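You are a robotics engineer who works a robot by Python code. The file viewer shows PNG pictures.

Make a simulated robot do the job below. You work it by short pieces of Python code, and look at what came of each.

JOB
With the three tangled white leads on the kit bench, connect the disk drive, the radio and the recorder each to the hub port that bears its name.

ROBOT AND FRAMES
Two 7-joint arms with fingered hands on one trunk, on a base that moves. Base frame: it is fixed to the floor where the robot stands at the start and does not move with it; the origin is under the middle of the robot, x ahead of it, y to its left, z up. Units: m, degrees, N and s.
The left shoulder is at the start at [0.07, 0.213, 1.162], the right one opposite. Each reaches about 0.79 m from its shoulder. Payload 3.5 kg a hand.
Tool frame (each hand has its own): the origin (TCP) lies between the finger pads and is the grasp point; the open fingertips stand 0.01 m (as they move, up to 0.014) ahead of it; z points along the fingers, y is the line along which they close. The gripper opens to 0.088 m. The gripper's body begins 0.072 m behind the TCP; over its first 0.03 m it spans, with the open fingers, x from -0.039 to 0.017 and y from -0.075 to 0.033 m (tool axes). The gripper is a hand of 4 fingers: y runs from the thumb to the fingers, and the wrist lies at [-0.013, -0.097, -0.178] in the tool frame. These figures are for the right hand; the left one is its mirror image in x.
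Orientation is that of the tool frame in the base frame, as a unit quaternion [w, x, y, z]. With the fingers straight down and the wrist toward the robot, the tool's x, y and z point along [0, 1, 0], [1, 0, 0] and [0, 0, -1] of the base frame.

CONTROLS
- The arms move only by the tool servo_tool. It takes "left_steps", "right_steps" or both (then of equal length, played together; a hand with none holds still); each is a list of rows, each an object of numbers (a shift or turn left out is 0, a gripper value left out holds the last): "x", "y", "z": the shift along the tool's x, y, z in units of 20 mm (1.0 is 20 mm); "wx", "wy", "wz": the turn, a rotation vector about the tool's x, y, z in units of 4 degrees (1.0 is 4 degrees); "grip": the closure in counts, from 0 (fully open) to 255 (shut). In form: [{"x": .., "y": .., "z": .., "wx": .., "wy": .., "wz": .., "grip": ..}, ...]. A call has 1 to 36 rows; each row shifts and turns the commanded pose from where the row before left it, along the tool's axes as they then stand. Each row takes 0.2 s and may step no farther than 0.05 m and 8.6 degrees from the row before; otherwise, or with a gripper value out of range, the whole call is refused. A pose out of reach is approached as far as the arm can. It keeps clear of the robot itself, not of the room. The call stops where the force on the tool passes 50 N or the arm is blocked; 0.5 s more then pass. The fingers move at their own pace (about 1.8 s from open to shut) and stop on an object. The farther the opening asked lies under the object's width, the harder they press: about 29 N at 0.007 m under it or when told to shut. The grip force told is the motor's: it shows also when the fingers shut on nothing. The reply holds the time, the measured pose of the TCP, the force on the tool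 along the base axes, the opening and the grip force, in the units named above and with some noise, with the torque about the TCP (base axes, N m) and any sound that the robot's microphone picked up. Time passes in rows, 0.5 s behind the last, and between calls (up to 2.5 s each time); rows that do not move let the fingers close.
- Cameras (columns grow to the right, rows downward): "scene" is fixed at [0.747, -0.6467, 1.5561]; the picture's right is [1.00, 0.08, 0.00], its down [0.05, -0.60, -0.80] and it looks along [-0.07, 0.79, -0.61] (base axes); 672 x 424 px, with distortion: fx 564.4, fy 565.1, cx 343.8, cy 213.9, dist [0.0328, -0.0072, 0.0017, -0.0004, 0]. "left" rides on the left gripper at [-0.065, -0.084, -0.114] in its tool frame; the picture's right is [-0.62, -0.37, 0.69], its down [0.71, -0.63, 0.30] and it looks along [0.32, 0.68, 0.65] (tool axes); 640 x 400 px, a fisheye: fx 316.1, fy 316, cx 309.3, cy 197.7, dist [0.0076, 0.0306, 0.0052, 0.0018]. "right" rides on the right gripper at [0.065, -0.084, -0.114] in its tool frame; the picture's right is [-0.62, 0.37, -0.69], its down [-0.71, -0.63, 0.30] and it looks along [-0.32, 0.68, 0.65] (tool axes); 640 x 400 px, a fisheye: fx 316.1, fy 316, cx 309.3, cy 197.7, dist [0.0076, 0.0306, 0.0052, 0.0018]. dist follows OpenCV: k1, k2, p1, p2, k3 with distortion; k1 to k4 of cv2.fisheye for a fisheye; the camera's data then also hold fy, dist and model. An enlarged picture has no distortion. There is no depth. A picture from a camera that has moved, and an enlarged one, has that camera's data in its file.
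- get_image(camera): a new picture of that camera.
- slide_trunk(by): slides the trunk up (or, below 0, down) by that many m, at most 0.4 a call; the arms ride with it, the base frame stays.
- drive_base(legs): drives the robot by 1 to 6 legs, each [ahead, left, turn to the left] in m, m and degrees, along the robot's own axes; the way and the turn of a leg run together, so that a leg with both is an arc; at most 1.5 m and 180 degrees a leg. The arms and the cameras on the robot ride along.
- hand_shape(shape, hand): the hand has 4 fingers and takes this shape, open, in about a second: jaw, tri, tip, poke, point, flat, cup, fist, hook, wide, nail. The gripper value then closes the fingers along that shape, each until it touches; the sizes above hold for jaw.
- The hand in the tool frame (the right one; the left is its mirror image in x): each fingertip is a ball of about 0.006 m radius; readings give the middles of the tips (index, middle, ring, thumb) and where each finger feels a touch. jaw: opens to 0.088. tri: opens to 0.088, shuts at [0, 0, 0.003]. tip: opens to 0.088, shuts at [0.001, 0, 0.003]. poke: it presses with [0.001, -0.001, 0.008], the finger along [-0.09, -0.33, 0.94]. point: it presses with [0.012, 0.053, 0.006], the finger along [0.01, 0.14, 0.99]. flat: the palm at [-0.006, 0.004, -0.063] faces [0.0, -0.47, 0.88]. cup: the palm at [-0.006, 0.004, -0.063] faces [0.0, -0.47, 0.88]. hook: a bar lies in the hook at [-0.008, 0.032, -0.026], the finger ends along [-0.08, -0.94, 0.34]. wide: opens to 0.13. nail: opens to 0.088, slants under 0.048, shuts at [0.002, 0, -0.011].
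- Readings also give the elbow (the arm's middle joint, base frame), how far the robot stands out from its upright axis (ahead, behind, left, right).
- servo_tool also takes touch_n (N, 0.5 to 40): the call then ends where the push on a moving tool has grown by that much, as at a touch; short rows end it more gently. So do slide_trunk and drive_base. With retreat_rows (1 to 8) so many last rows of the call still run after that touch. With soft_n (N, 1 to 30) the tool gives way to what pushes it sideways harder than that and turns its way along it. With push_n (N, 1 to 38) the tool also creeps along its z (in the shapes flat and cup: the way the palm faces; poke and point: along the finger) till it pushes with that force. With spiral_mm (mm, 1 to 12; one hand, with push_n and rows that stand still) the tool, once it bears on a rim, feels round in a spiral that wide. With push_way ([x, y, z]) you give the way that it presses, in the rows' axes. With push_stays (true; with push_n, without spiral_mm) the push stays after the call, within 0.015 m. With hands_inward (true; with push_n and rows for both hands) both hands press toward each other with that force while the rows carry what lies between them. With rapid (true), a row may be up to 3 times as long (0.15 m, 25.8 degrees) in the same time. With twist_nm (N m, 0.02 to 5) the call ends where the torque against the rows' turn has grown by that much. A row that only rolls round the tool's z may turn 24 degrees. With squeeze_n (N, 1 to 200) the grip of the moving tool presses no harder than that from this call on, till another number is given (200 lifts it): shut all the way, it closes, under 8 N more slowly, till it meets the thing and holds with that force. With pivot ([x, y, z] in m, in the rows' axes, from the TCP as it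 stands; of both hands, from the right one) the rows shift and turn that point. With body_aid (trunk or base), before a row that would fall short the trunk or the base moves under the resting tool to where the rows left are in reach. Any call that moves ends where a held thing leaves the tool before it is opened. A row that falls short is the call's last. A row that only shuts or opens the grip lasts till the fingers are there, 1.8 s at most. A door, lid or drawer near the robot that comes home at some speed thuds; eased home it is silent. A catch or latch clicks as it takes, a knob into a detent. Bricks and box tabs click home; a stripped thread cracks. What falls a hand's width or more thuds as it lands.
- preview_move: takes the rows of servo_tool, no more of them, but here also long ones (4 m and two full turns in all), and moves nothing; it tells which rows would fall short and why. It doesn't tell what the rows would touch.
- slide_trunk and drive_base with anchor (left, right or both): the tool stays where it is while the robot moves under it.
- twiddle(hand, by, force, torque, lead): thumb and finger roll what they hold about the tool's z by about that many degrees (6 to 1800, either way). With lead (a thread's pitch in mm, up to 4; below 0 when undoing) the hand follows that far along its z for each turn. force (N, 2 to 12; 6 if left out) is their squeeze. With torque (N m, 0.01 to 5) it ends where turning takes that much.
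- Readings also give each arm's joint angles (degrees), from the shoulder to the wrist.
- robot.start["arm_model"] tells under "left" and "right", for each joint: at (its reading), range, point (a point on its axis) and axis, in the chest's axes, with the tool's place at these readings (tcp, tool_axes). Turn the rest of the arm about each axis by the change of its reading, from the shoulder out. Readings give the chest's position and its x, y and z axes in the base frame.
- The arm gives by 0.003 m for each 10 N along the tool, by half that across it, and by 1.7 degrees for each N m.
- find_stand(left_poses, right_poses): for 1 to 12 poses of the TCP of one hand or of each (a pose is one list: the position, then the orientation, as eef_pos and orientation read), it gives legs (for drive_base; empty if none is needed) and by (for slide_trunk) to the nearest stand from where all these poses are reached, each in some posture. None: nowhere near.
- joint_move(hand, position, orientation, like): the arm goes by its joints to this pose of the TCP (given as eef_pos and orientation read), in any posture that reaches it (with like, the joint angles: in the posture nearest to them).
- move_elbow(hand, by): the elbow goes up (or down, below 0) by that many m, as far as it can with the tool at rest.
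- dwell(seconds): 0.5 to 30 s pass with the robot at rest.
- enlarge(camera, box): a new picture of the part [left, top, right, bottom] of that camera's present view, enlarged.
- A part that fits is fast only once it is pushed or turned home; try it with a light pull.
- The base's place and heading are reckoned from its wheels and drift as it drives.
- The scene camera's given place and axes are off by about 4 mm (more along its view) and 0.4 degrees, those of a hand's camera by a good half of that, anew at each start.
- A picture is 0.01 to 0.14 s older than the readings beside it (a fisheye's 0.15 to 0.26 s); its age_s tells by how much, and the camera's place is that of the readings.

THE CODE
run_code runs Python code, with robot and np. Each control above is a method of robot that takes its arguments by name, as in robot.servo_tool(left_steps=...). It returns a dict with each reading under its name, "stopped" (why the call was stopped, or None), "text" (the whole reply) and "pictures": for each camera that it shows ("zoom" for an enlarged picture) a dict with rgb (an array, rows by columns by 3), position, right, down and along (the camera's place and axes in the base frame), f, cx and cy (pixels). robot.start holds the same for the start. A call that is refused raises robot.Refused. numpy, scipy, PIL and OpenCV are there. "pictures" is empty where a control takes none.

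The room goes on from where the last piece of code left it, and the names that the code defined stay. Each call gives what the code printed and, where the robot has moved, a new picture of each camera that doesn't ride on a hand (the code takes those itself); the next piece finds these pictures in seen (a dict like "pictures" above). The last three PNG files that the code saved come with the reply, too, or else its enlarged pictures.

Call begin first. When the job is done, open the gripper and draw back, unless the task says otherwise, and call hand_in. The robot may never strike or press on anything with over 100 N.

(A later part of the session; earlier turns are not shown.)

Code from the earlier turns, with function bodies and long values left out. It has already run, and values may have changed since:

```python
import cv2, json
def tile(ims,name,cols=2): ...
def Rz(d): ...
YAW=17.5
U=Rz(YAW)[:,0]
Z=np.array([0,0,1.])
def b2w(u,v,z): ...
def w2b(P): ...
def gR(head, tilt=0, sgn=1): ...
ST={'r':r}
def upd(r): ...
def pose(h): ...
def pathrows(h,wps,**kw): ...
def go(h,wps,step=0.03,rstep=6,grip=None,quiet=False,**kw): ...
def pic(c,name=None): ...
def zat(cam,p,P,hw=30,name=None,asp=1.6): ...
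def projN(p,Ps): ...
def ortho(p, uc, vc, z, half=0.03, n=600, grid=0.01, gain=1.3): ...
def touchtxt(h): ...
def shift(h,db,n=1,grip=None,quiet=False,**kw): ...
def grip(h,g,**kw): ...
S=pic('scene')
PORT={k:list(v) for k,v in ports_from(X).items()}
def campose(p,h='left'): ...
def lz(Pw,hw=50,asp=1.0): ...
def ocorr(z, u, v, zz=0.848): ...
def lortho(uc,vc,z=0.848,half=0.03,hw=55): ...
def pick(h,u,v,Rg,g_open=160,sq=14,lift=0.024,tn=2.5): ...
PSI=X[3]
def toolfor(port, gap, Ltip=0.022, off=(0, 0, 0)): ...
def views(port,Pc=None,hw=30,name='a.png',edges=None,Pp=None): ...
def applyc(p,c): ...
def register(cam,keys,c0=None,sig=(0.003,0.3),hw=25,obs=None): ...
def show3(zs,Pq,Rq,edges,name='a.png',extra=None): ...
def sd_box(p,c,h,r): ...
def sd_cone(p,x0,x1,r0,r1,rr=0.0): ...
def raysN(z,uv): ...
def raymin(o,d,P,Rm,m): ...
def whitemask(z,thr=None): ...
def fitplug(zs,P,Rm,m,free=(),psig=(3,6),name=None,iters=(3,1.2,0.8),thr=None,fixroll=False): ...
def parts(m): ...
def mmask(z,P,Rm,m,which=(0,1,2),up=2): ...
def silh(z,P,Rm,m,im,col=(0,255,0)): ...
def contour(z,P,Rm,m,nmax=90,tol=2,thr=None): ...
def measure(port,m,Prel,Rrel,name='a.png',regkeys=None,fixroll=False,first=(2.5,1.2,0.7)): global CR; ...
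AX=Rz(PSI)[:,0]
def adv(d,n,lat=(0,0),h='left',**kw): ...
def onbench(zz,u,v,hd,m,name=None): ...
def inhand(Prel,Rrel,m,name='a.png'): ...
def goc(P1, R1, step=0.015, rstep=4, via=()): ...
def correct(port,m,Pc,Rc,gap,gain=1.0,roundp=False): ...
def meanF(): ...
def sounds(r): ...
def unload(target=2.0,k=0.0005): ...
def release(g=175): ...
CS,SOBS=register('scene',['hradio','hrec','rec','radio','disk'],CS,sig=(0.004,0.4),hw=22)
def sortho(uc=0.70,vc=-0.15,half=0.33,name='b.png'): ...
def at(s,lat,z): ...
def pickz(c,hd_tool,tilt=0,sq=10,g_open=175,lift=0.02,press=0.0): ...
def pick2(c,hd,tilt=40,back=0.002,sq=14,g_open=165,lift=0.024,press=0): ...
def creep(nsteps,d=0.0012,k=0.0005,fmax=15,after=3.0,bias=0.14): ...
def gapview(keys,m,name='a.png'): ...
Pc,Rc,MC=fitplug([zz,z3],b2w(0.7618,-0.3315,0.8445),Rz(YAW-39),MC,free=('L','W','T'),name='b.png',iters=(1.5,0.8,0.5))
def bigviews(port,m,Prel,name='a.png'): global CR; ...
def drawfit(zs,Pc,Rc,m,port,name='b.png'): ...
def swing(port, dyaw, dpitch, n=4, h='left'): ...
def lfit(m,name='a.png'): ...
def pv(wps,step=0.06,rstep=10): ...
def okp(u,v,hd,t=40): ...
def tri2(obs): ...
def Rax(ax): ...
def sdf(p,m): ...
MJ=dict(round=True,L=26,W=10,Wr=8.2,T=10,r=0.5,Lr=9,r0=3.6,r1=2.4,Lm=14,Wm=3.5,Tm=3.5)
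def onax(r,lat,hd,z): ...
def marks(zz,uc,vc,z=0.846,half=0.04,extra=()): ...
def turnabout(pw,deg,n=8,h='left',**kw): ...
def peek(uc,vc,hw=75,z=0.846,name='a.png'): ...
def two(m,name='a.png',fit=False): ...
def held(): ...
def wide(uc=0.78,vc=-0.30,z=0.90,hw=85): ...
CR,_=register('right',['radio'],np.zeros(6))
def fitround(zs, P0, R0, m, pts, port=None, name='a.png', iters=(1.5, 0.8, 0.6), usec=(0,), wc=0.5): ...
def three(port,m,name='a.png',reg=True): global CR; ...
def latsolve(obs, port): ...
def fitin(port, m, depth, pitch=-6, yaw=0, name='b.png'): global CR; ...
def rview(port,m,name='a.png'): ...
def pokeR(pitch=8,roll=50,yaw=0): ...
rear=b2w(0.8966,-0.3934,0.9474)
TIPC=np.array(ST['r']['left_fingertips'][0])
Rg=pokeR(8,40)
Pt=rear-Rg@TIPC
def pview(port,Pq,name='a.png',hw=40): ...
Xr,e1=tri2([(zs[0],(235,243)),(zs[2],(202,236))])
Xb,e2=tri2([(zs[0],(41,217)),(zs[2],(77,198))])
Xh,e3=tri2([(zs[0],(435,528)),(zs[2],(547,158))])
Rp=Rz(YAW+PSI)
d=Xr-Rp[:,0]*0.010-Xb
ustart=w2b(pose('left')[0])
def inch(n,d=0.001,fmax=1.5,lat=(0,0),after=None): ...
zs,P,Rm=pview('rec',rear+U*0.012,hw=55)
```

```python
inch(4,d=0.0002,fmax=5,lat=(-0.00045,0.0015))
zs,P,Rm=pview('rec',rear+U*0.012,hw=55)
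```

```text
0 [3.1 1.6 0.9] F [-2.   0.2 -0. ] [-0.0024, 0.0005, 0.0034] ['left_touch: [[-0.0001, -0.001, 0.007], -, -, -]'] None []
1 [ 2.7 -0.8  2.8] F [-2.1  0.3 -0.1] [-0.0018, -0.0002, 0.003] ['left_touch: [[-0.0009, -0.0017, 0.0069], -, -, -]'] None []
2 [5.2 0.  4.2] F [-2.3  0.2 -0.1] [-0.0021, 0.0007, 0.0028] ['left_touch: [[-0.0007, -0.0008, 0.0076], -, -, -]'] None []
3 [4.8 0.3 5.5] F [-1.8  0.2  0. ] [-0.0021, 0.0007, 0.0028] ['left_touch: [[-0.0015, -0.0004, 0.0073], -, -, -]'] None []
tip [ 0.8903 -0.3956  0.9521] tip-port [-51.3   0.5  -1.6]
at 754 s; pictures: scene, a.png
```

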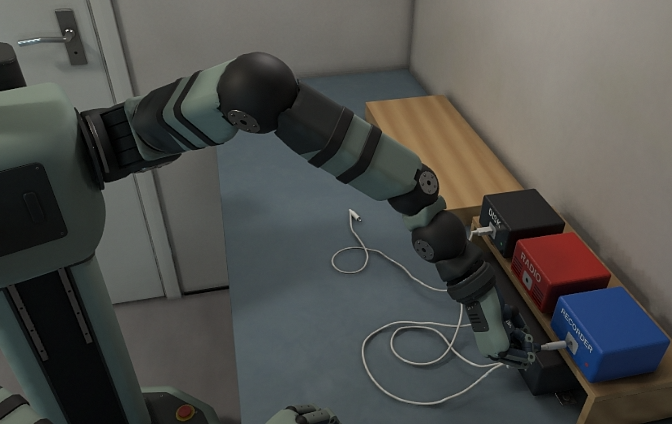

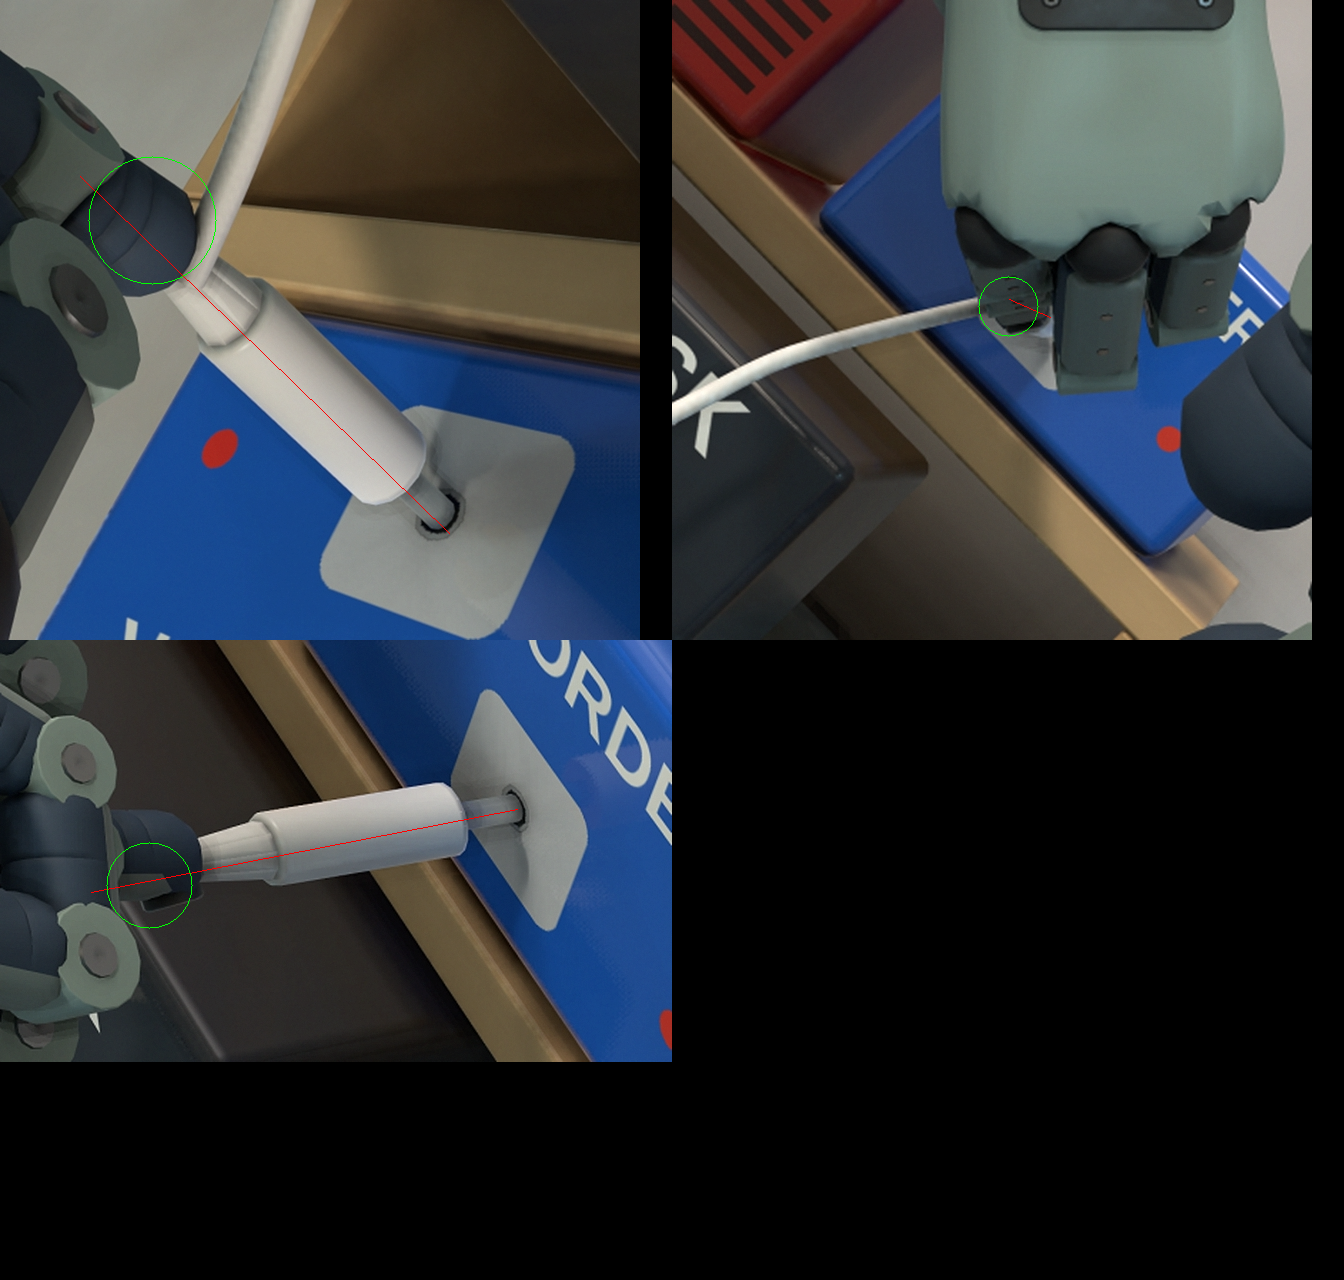

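```python
inch(2,d=0.0005,fmax=6,lat=(-0.0008,-0.0003))
inch(8,d=0.001,fmax=7.5)
zs,P,Rm=pview('rec',rear+U*0.012,hw=55)
```

```text
0 [ 5.  -1.1  5.8] F [-2.5  0.1  0.2] [-0.0019, 0.0012, 0.0035] ['left_touch: [[-0.0015, -0.0005, 0.0066], -, -, -]'] None []
1 [ 5.9 -1.   6. ] F [-3.1 -0.1 -0.4] [-0.0023, 0.003, 0.0033] ['left_touch: [[-0.0014, 0.0009, 0.0063], -, -, -]'] None []
0 [ 4.9 -2.3  5.4] F [-3.7  0.2 -0.2] [-0.0037, -0.0045, 0.0003] ['left_touch: [[-0.0016, -0.0055, 0.0037], -, -, -]'] None []
1 [ 5.2 -2.7  5.3] F [-5.4 -0.2 -0.1] [-0.0038, -0.0073, -0.0005] ['left_touch: [[-0.0018, -0.0078, 0.0034], -, -, -]'] None []
2 [ 7.5 -1.4  4.9] F [-5.4  0.   0.3] [-0.0013, -0.0015, 0.0005] ['left_touch: [[-0.0003, -0.0033, 0.0047], -, -, -]'] None []
3 [ 8.5 -3.7  4. ] F [-4.8 -1.  -1. ] [-0.0031, -0.0059, 0.0007] ['left_touch: [[-0.0029, -0.0062, 0.0053], -, -, -]'] None []
4 [ 9.  -1.6  6. ] F [-5.8 -1.  -0.6] [-0.0025, -0.0039, 0.0009] ['left_touch: [[-0.0021, -0.0048, 0.0044], -, -, -]'] None []
5 [ 9.3 -2.5  4.7] F [-6.7 -1.  -0.8] [-0.0025, -0.0056, -0.0003] ['left_touch: [[-0.0025, -0.0059, 0.004], -, -, -]'] None []
6 [ 8.5 -2.6  3.9] F [-8.7 -1.4 -1.3] [-0.0023, -0.0063, 0.0001] ['left_touch: [[-0.0023, -0.0058, 0.0039], -, -, -]'] None []
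tip [ 0.8963 -0.392   0.9564] tip-port [-45.2   3.9   2.6]
at 768 s; pictures: scene, a.png
```

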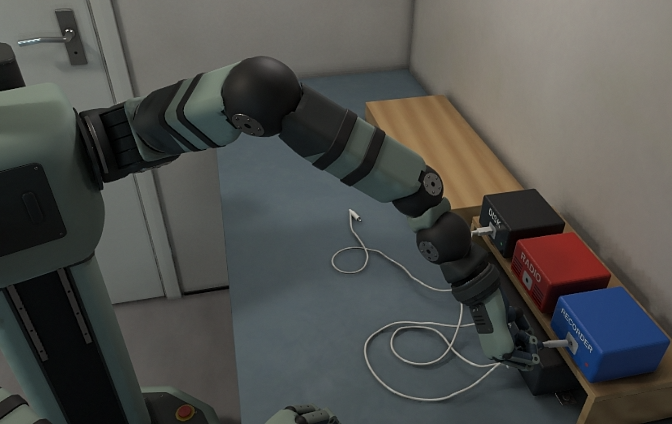

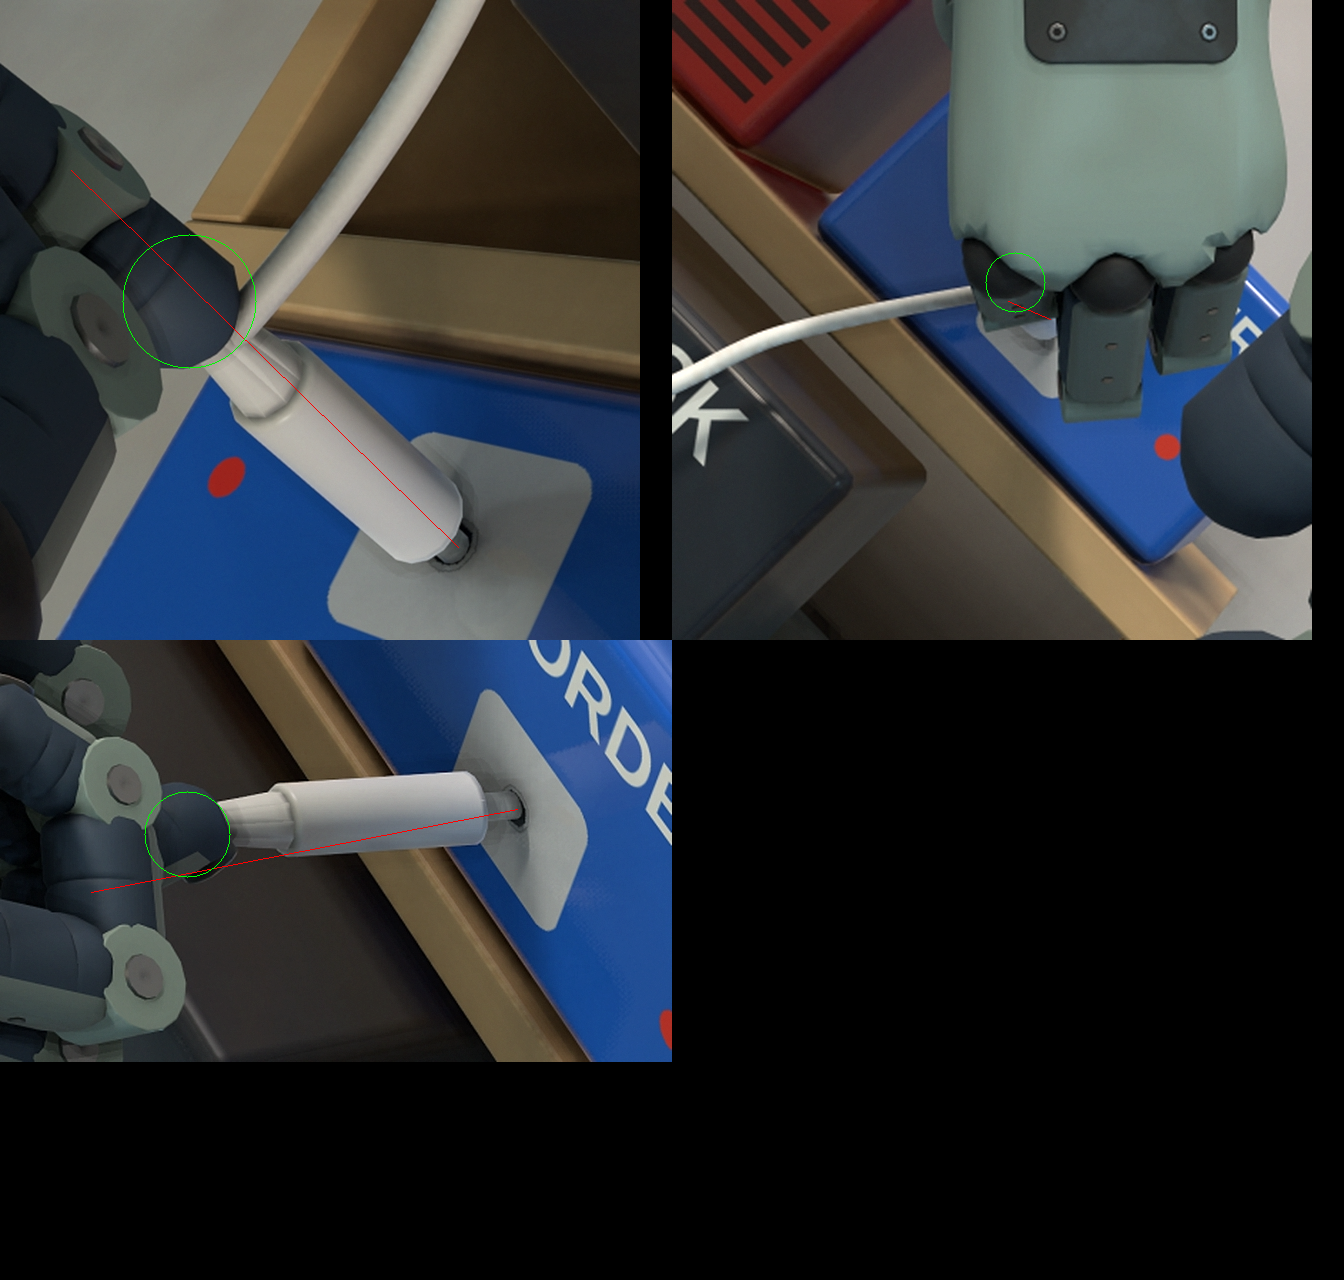

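```python
for i in range(5):
    F=meanF()
    if np.linalg.norm(F[1:])<0.5: break
    inch(1,d=0.0,fmax=30,lat=np.clip(F[1:]*0.001,-0.0012,0.0012))
zs,P,Rm=pview('rec',rear+U*0.012,hw=55)
```

```text
0 [ 9.1 -3.6  4.2] F [-9.4 -1.8 -1.1] [-0.0026, -0.0083, -0.0009] ['left_touch: [[-0.0023, -0.0095, 0.0028], -, -, -]'] None []
0 [ 9.6 -4.9  0.8] F [-7.9 -0.1  0.1] [-0.0029, -0.0051, 0.0001] ['left_touch: [[-0.0022, -0.0058, 0.0036], -, -, -]'] None []
tip [ 0.897  -0.3948  0.9512] tip-port [-44.5   1.2  -2.6]
at 770 s; pictures: scene, a.png
```

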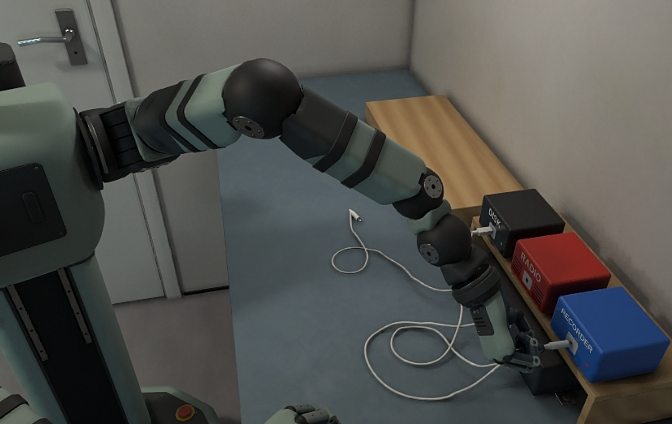

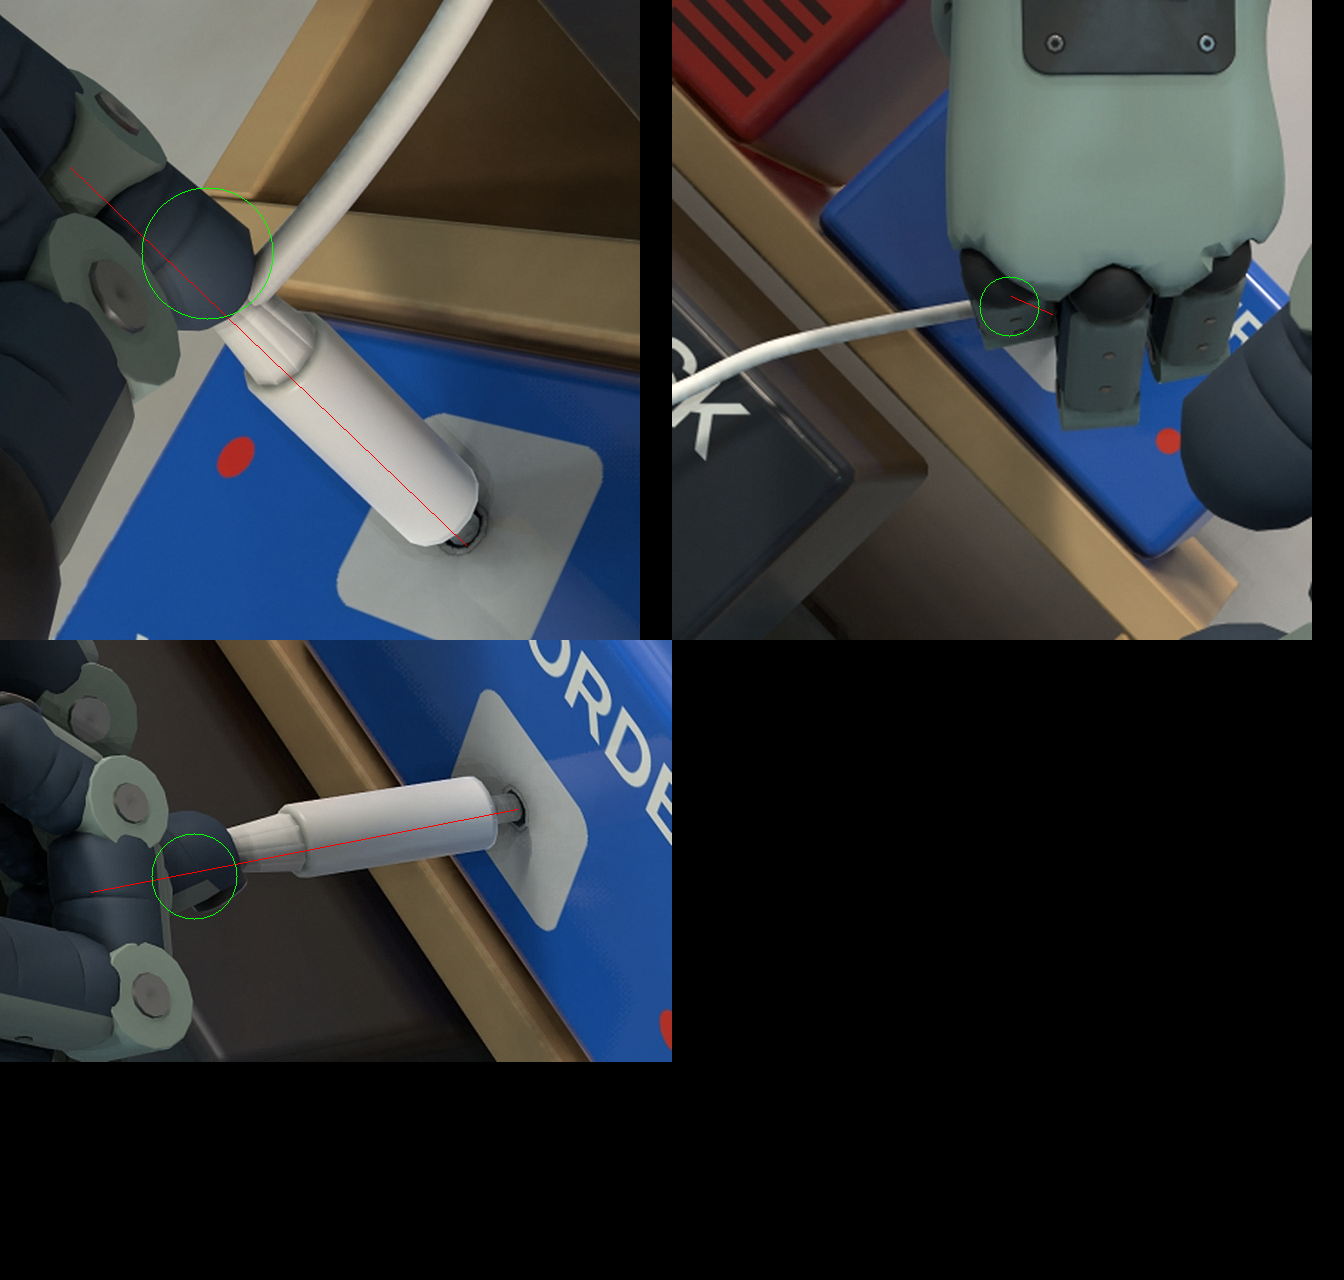

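```python
def press(n,fmax,d=0.0008,k=0.0008,after=2.5):
    sn=None
    for i in range(n):
        F=meanF(); lat=np.clip(F[1:]*k*(np.abs(F[1:])>0.3),-0.0012,0.0012)
        inch(1,d=d if np.abs(F[1:]).max()<1.5 else 0.0,fmax=99,lat=lat); F=meanF()
        if sounds(ST['r']) and sn is None: sn=-F[0]
        if -F[0]>fmax or ST['r']['stopped'] or (sn is not None and -F[0]>sn+after): break
    return sn
inch(1,d=0.0,lat=(-0.0007,0))
sn=press(14,14); print(sn)
zs,P,Rm=pview('rec',rear+U*0.016,hw=55)
```

```text
0 [11.2 -5.2  2.1] F [-7.   0.  -0.1] [-0.0029, -0.0051, 0.0001] ['left_touch: [[-0.002, -0.0061, 0.0029], -, -, -]'] None []
0 [11.  -5.6  2. ] F [-7.  -0.5 -0.6] [-0.0031, -0.0074, 0.0003] ['left_touch: [[-0.0023, -0.0092, 0.0033], -, -, -]'] None []
0 [11.  -4.5  2.9] F [-8.9  0.9  0.8] [-0.0018, -0.0023, 0.0021] ['left_touch: [[-0.0019, -0.0036, 0.0052], -, -, -]'] None []
0 [10. -4.  5.] F [-9.7  2.3  1.2] [-0.0024, -0.0004, 0.0018] ['left_touch: [[-0.0015, -0.0026, 0.0042], -, -, -]'] None []
0 [11.5 -2.5  3.4] F [-9.7  2.   1.2] [-0.0019, 0.0011, 0.0029] ['left_touch: [[-0.0012, -0.0013, 0.0056], -, -, -]'] None []
0 [10.3 -0.4  4.8] F [-9.3  1.4  0.9] [-0.0011, 0.0025, 0.0029] ['left_touch: [[-0.0004, 0.0008, 0.0063], -, -, -]'] None []
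0 [11.1 -1.4  5.9] F [-9.2  0.9 -0.1] [-0.0023, 0.0007, 0.003] ['left_touch: [[-0.0009, 0.0001, 0.006], -, -, -]'] None []
0 [11.7 -1.9  5.7] F [-10.    0.2   0.2] [-0.0016, 0.0001, 0.0019] ['left_touch: [[-0.0009, -0.0012, 0.0046], -, -, -]'] None []
0 [11.6 -3.5  5. ] F [-10.9  -2.3  -2.4] [-0.0027, -0.0049, 0.0009] ['left_touch: [[-0.0015, -0.0061, 0.0043], -, -, -]'] None []
0 [12.4 -3.4  3.9] F [-12.3  -1.6  -1.3] [-0.0031, -0.0044, 0.0006] ['left_touch: [[-0.0018, -0.0054, 0.0037], -, -, -]'] None []
0 [13.2 -3.7  3.7] F [-10.8  -1.1  -1.2] [-0.003, -0.0037, -0.0005] ['left_touch: [[-0.0019, -0.0044, 0.0042], -, -, -]'] None []
0 [12.6 -5.6  2.4] F [-11.   -3.   -1.7] [-0.003, -0.0072, -0.0008] ['left_touch: [[-0.0021, -0.0076, 0.0033], -, -, -]'] None []
0 [12.8 -5.6  2.3] F [-11.1  -1.8  -1.2] [-0.003, -0.0072, -0.0008] ['left_touch: [[-0.0021, -0.0083, 0.0028], -, -, -]'] None []
0 [13.4 -6.2  1. ] F [-10.4  -1.1  -0.6] [-0.003, -0.0072, -0.0008] ['left_touch: [[-0.0032, -0.0083, 0.0028], -, -, -]'] None []
0 [14.1 -6.4  0. ] F [-9.9 -0.6 -0.6] [-0.003, -0.0072, -0.0008] ['left_touch: [[-0.0022, -0.0081, 0.0038], -, -, -]', 'heard: snap'] None ['heard: snap']
9.946282293637836
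tip [ 0.9019 -0.3949  0.952 ] tip-port [-39.7   1.   -1.7]
at 789 s; pictures: scene, a.png
```

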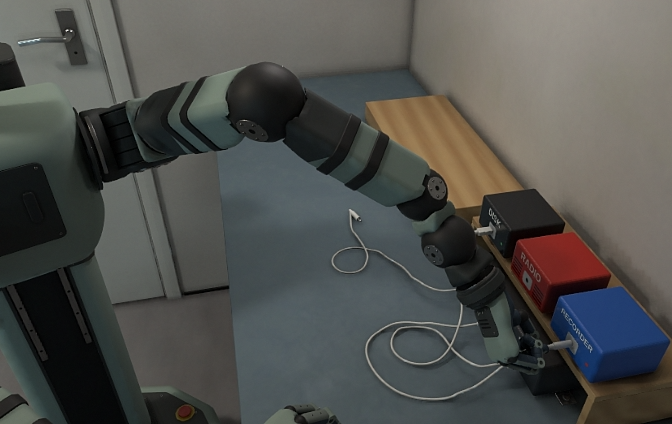

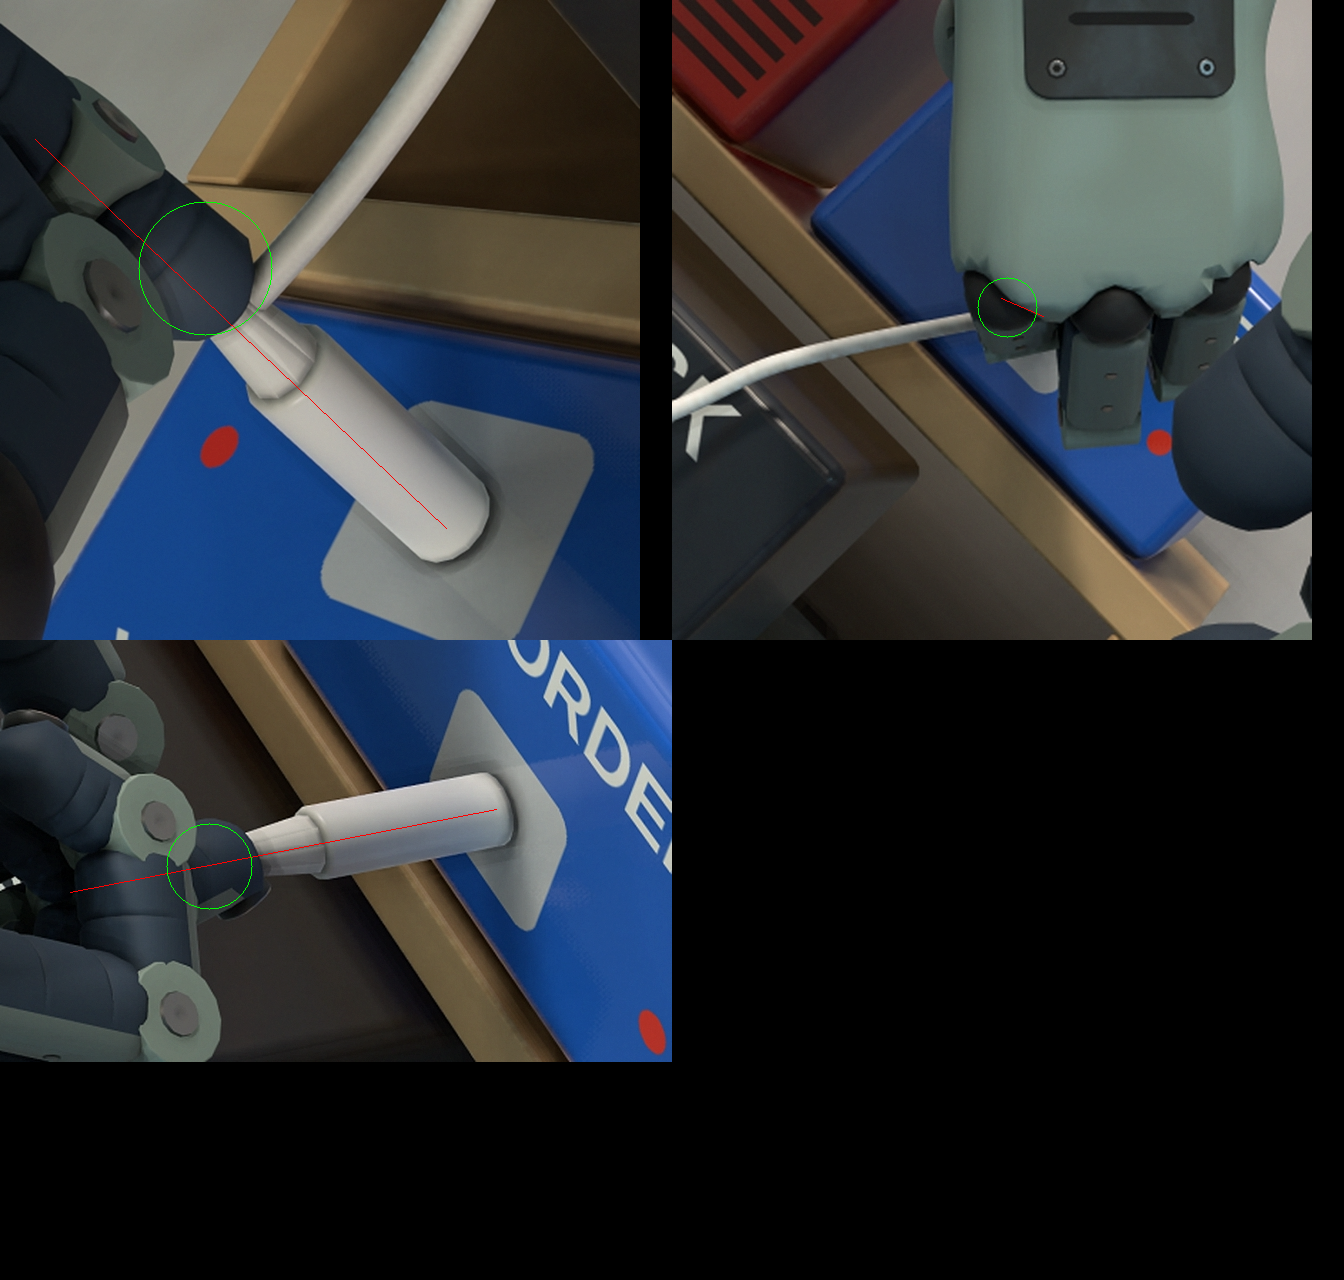

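```python
press(5,13.5,k=0.0005)
inch(5,d=-0.002,fmax=99); inch(2,d=-0.003,fmax=99)
shift('left',(-0.02,0,0.03),n=5,touch_n=3); shift('left',(-0.03,0,0.04),n=4)
gapview(['rec','disk'],{'rec':MJ,'disk':MC})
```

```text
0 [15.9 -6.4 -0.3] F [-9.4  0.  -0. ] [-0.003, -0.0072, -0.0008] ['left_touch: [[-0.0026, -0.0072, 0.0013], -, -, -]'] None []
0 [16.2 -6.4 -0.2] F [-10.1  -0.    0.2] [-0.003, -0.0068, -0.0008] ['left_touch: [[-0.0029, -0.0087, 0.0016], -, -, -]'] None []
0 [15.3 -9.4 -0.4] F [-11.   -1.2  -1.3] [-0.0038, -0.0093, -0.0026] ['left_touch: [[-0.0036, -0.0099, 0.0012], -, -, -]'] None []
0 [17.2 -8.3  0.1] F [-11.7  -0.8  -0.5] [-0.0039, -0.0082, -0.0012] ['left_touch: [[-0.0032, -0.0085, 0.001], -, -, -]'] None []
0 [16.3 -9.3 -0.2] F [-12.    0.3   0.7] [-0.0032, -0.0068, -0.0019] ['left_touch: [[-0.0029, -0.0081, 0.0016], -, -, -]'] None []
0 [15.9 -8.5 -0.9] F [-10.3  -0.3   0.6] [-0.0027, -0.0066, -0.0012] ['left_touch: [[-0.0027, -0.0084, 0.0019], -, -, -]'] None []
1 [16.  -8.3 -1.1] F [-7.7  0.2  1.3] [-0.0027, -0.0066, -0.0012] ['left_touch: [[-0.0036, -0.0082, 0.0026], -, -, -]'] None []
2 [13.9 -8.7 -0.6] F [-5.1 -0.6  0.5] [-0.0028, -0.009, -0.001] ['left_touch: [[-0.0024, -0.0094, 0.0029], -, -, -]'] None []
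3 [13.8 -7.6 -0.3] F [-2.5 -0.7  0.1] [-0.0028, -0.009, -0.001] ['left_touch: [[-0.002, -0.0104, 0.0035], -, -, -]'] None []
4 [13.4 -8.6 -0.5] F [-0.6  0.4  0.3] [-0.0036, -0.0043, -0.0005] [] None []
0 [10.5 -7.4 -0.6] F [-0.2  0.3 -0.2] [-0.0014, 0.0015, 0.0033] [] None []
1 [ 7.4 -7.9 -0.6] F [0.  0.2 0.1] [-0.0014, 0.0015, 0.0033] [] None []
t=804.4 left b=[ 0.8745 -0.4052  0.9768] F=[0.3, 0.6, -0.4] mean=None open=0.0 gf=0.2 q=[ 129.   12.  -40.   87.  -28.    8. -101.] stop=None
t=805.7 left b=[ 0.8431 -0.4039  1.0187] F=[0.8, 0.9, -0.2] mean=None open=0.0 gf=0.0 q=[ 136.    6.  -42.   94.  -28.    6. -100.] stop=None
at 806 s; pictures: scene, a.png
```

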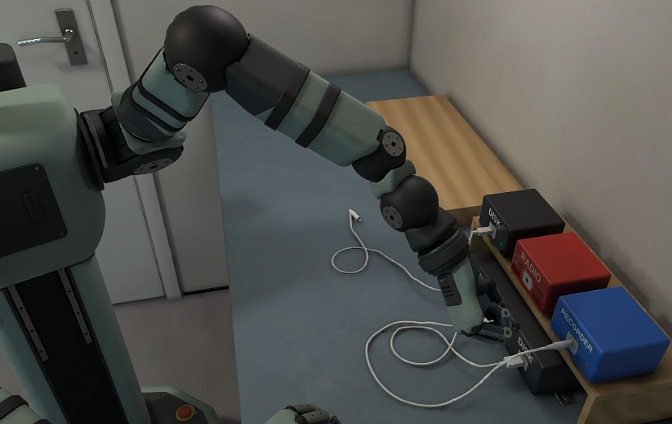

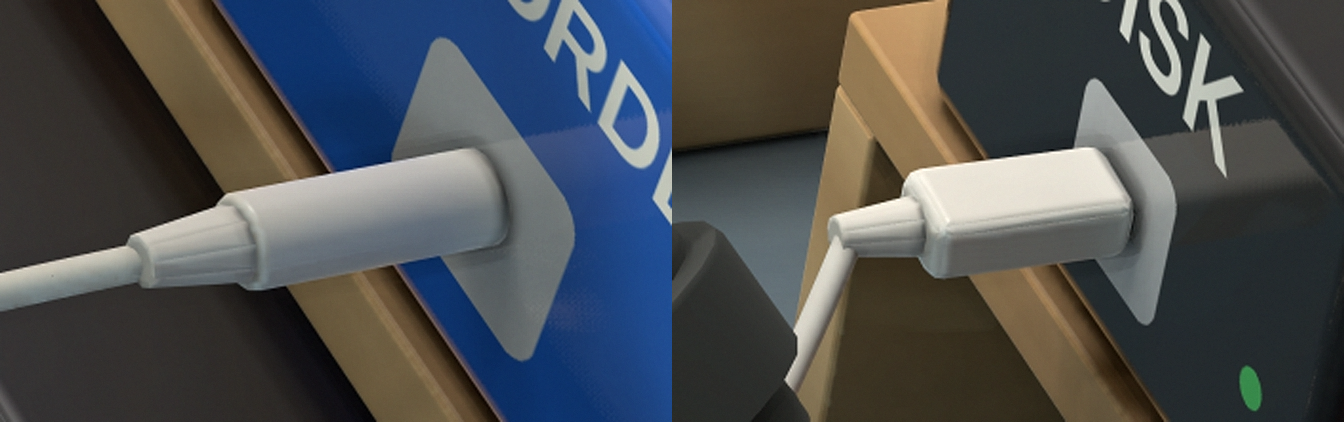

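```python
FREE=['radio']
go('left',[(b2w(0.80,-0.33,1.06),gR(0,45)),(b2w(0.78,-0.15,1.04),gR(0,30))],step=0.03)
r=upd(robot.hand_shape(shape='tip',hand='left')); grip('left',195)
go('left',[(b2w(0.78,0.0,0.97),gR(20,10))],step=0.03)
sortho(0.76,-0.02,0.18,'b.png')
z3=applyc(zat('scene',applyc(S,CS),b2w(0.745,0.08,0.845),20),CS)
tile([np.clip(z3['rgb']*1.4,0,255).astype(np.uint8),ortho(z3,0.745,0.085,0.846,half=0.045),pic('left')['rgb']],'a.png')
```

```text
t=809.4 left b=[ 0.7809 -0.1497  1.0407] F=[-0.2, 0.0, -0.1] mean=None open=0.0 gf=0.0 q=[156.  13. -84. 122. -64.  -4. -82.] stop=None
   err mm [0.9 0.3 0.7] deg 0.43
t=813.2 left b=[ 0.781  -0.1503  1.0409] F=[0.1, -0.7, -0.4] mean=[-0.06, 0.0, -0.15] open=0.0214 gf=0.0 q=[156.  13. -84. 122. -64.  -4. -81.] stop=None
[[0.0007, 0.0156, 0.0033], [0.0064, -0.0033, -0.0404], [0.0212, -0.0056, -0.0475], [-0.0002, -0.0169, 0.002]] []
t=814.9 left b=[0.7801 0.0011 0.9676] F=[-0.8, 0.1, 0.6] mean=None open=0.0226 gf=0.1 q=[ 161.   36. -102.  113.  -68.  -14.  -73.] stop=None
   err mm [ 0.1  1.1 -2.4] deg 0.53
at 815 s; pictures: scene, b.png, a.png
```

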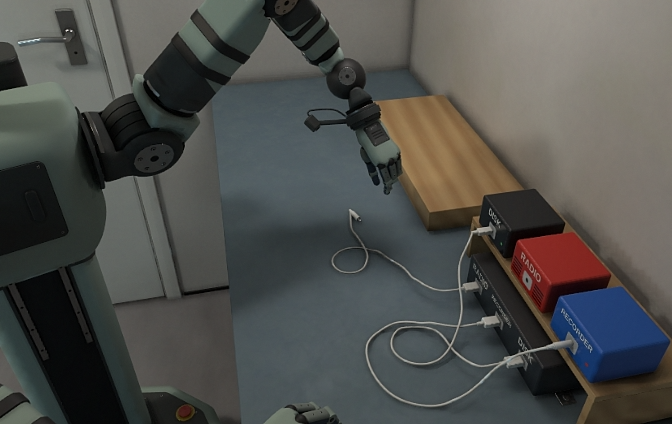

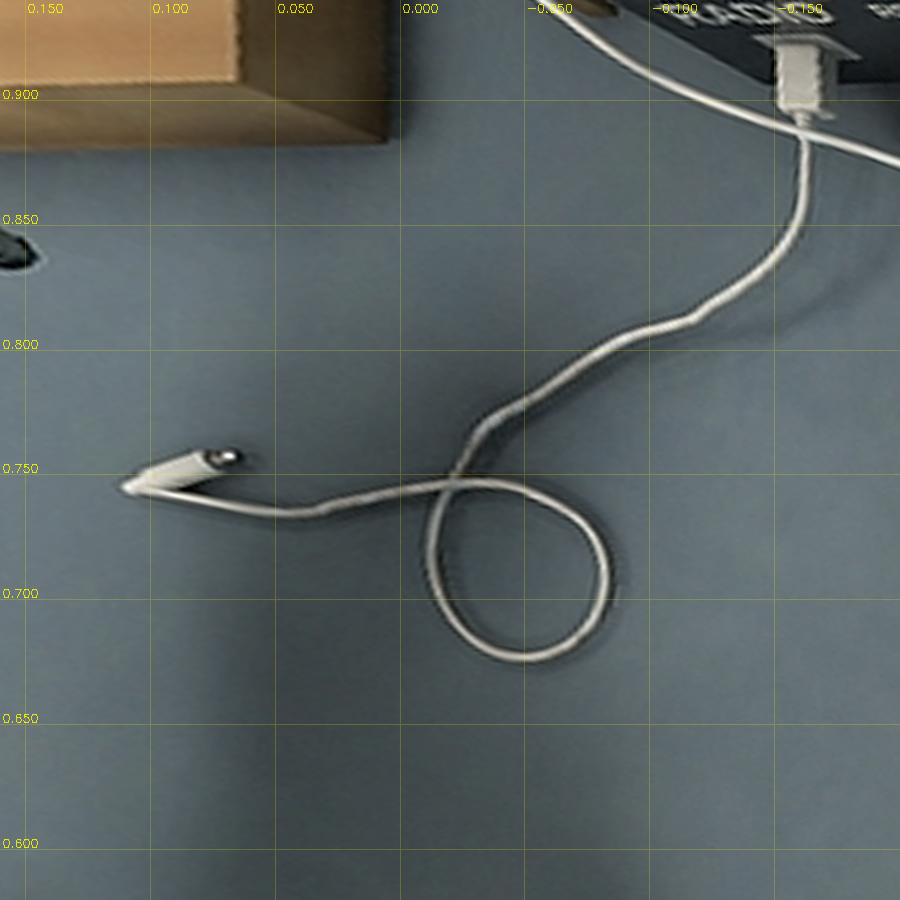

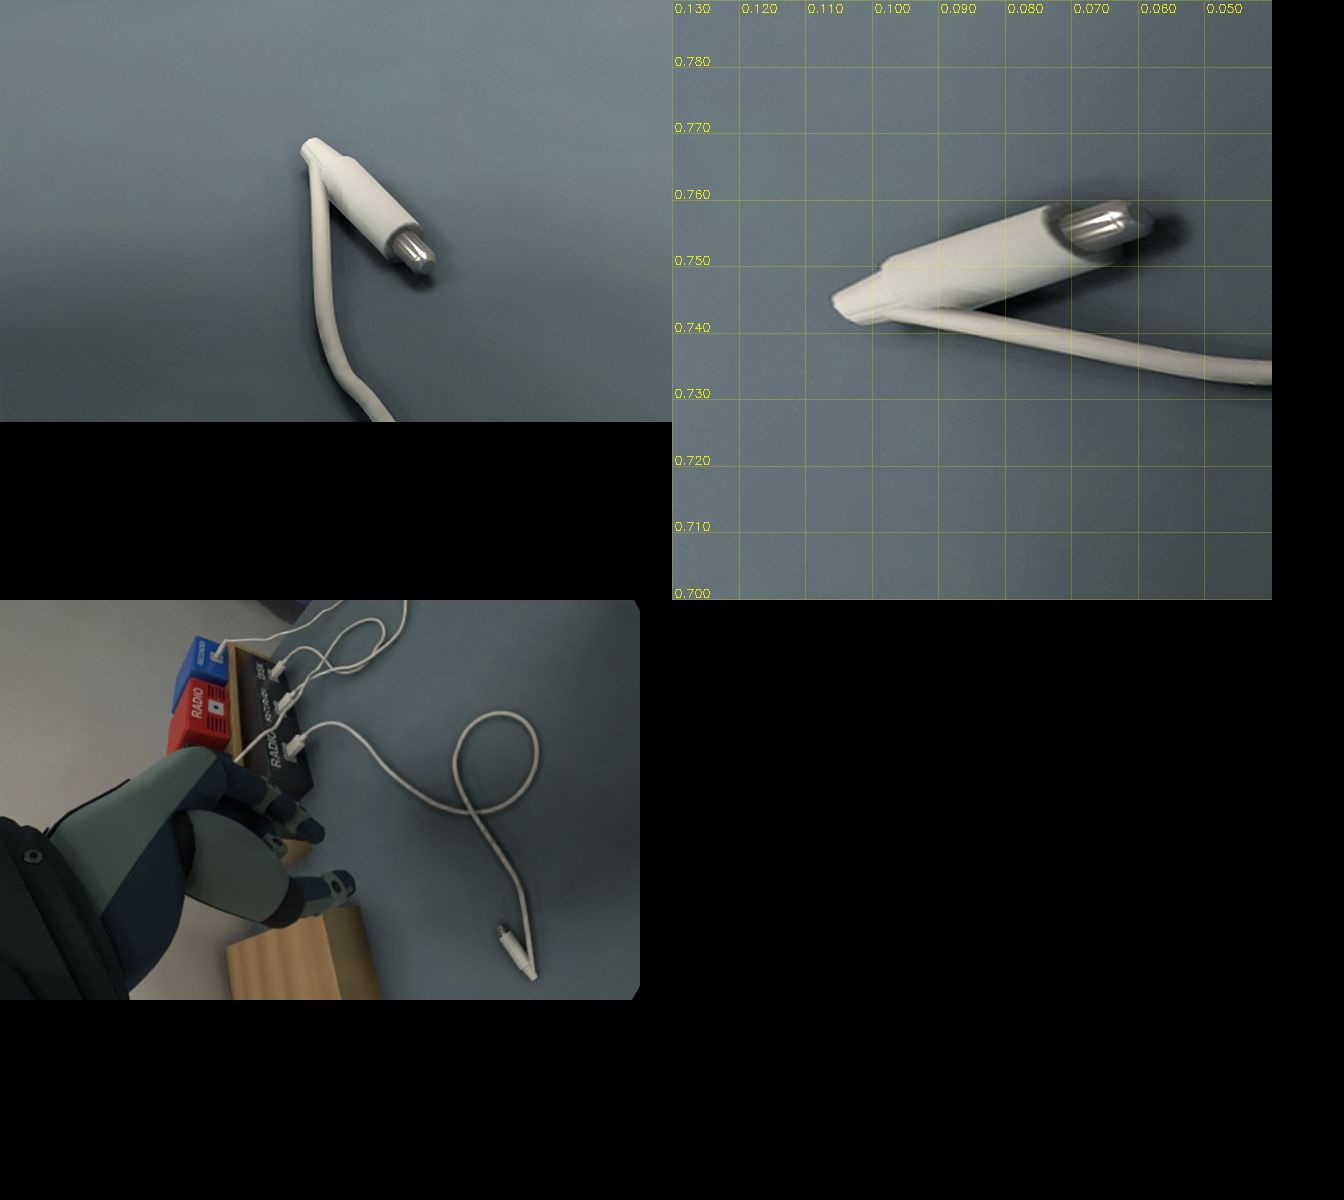

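```python
piv=np.array([0.744,0.102,0])
def okp2(p,hd,t):
    rows,_,_=pathrows('left',[(b2w(p[0],p[1],0.90),gR(hd,t)),(b2w(p[0],p[1],0.848),gR(hd,t))],step=0.04,rstep=8)
    return 'every row' in robot.preview_move(left_steps=rows[:36])['text']
for t in (40,35,30,20):
    print(t,[(hd,okp2(onax(0.019,0,hd,0),hd,t)) for hd in (-20,0,15,30,45,60)])
print(ST['r']['chest position'])
```

```text
40 [(-20, False), (0, False), (15, False), (30, True), (45, True), (60, True)]
35 [(-20, False), (0, False), (15, False), (30, True), (45, True), (60, True)]
30 [(-20, False), (0, False), (15, True), (30, True), (45, True), (60, True)]
20 [(-20, False), (0, False), (15, True), (30, True), (45, True), (60, True)]
[0.1679, 0.0189, 1.1295]
at 815 s; pictures: scene
```

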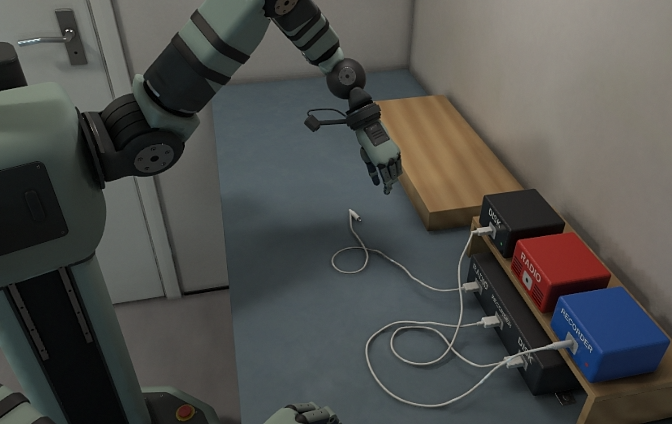

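```python
r=upd(robot.hand_shape(shape='poke',hand='left')); upd(robot.dwell(seconds=1)); TIPC=np.array(ST['r']['left_fingertips'][0]); print(ST['r']['left_fingertips'])
Rg=gR(30,8); st=np.array([0.7455,0.0605,0.862])
pv([(b2w(*st)+Z*0.03-Rg@TIPC,Rg),(b2w(*st)-Z*0.015-Rg@TIPC,Rg),(b2w(0.775,0.08,0.847)-Rg@TIPC,Rg),(b2w(0.778,0.125,0.847)-Rg@TIPC,Rg)])
go('left',[(b2w(*st)+Z*0.03-Rg@TIPC,Rg),(b2w(*st)-Rg@TIPC,Rg)],step=0.015); upd(robot.dwell(seconds=0.5))
zz,zs_=peek(0.75,0.08,hw=75)
```

```text
[[-0.0022, 0.0001, 0.0013], [0.0077, -0.0033, -0.0384], [0.021, -0.0056, -0.0473], [-0.0046, -0.0023, -0.0336]]
    5 every row is in reach
t=820.0 left b=[0.7483 0.0627 0.8654] F=[0.7, 0.0, 0.0] mean=None open=0.0004 gf=0.1 q=[ 161.   55. -109.  114.  -71.   -1.  -82.] stop=None
   err mm [1.1 1.1 1.8] deg 0.25
at 820 s; pictures: scene, a.png
```

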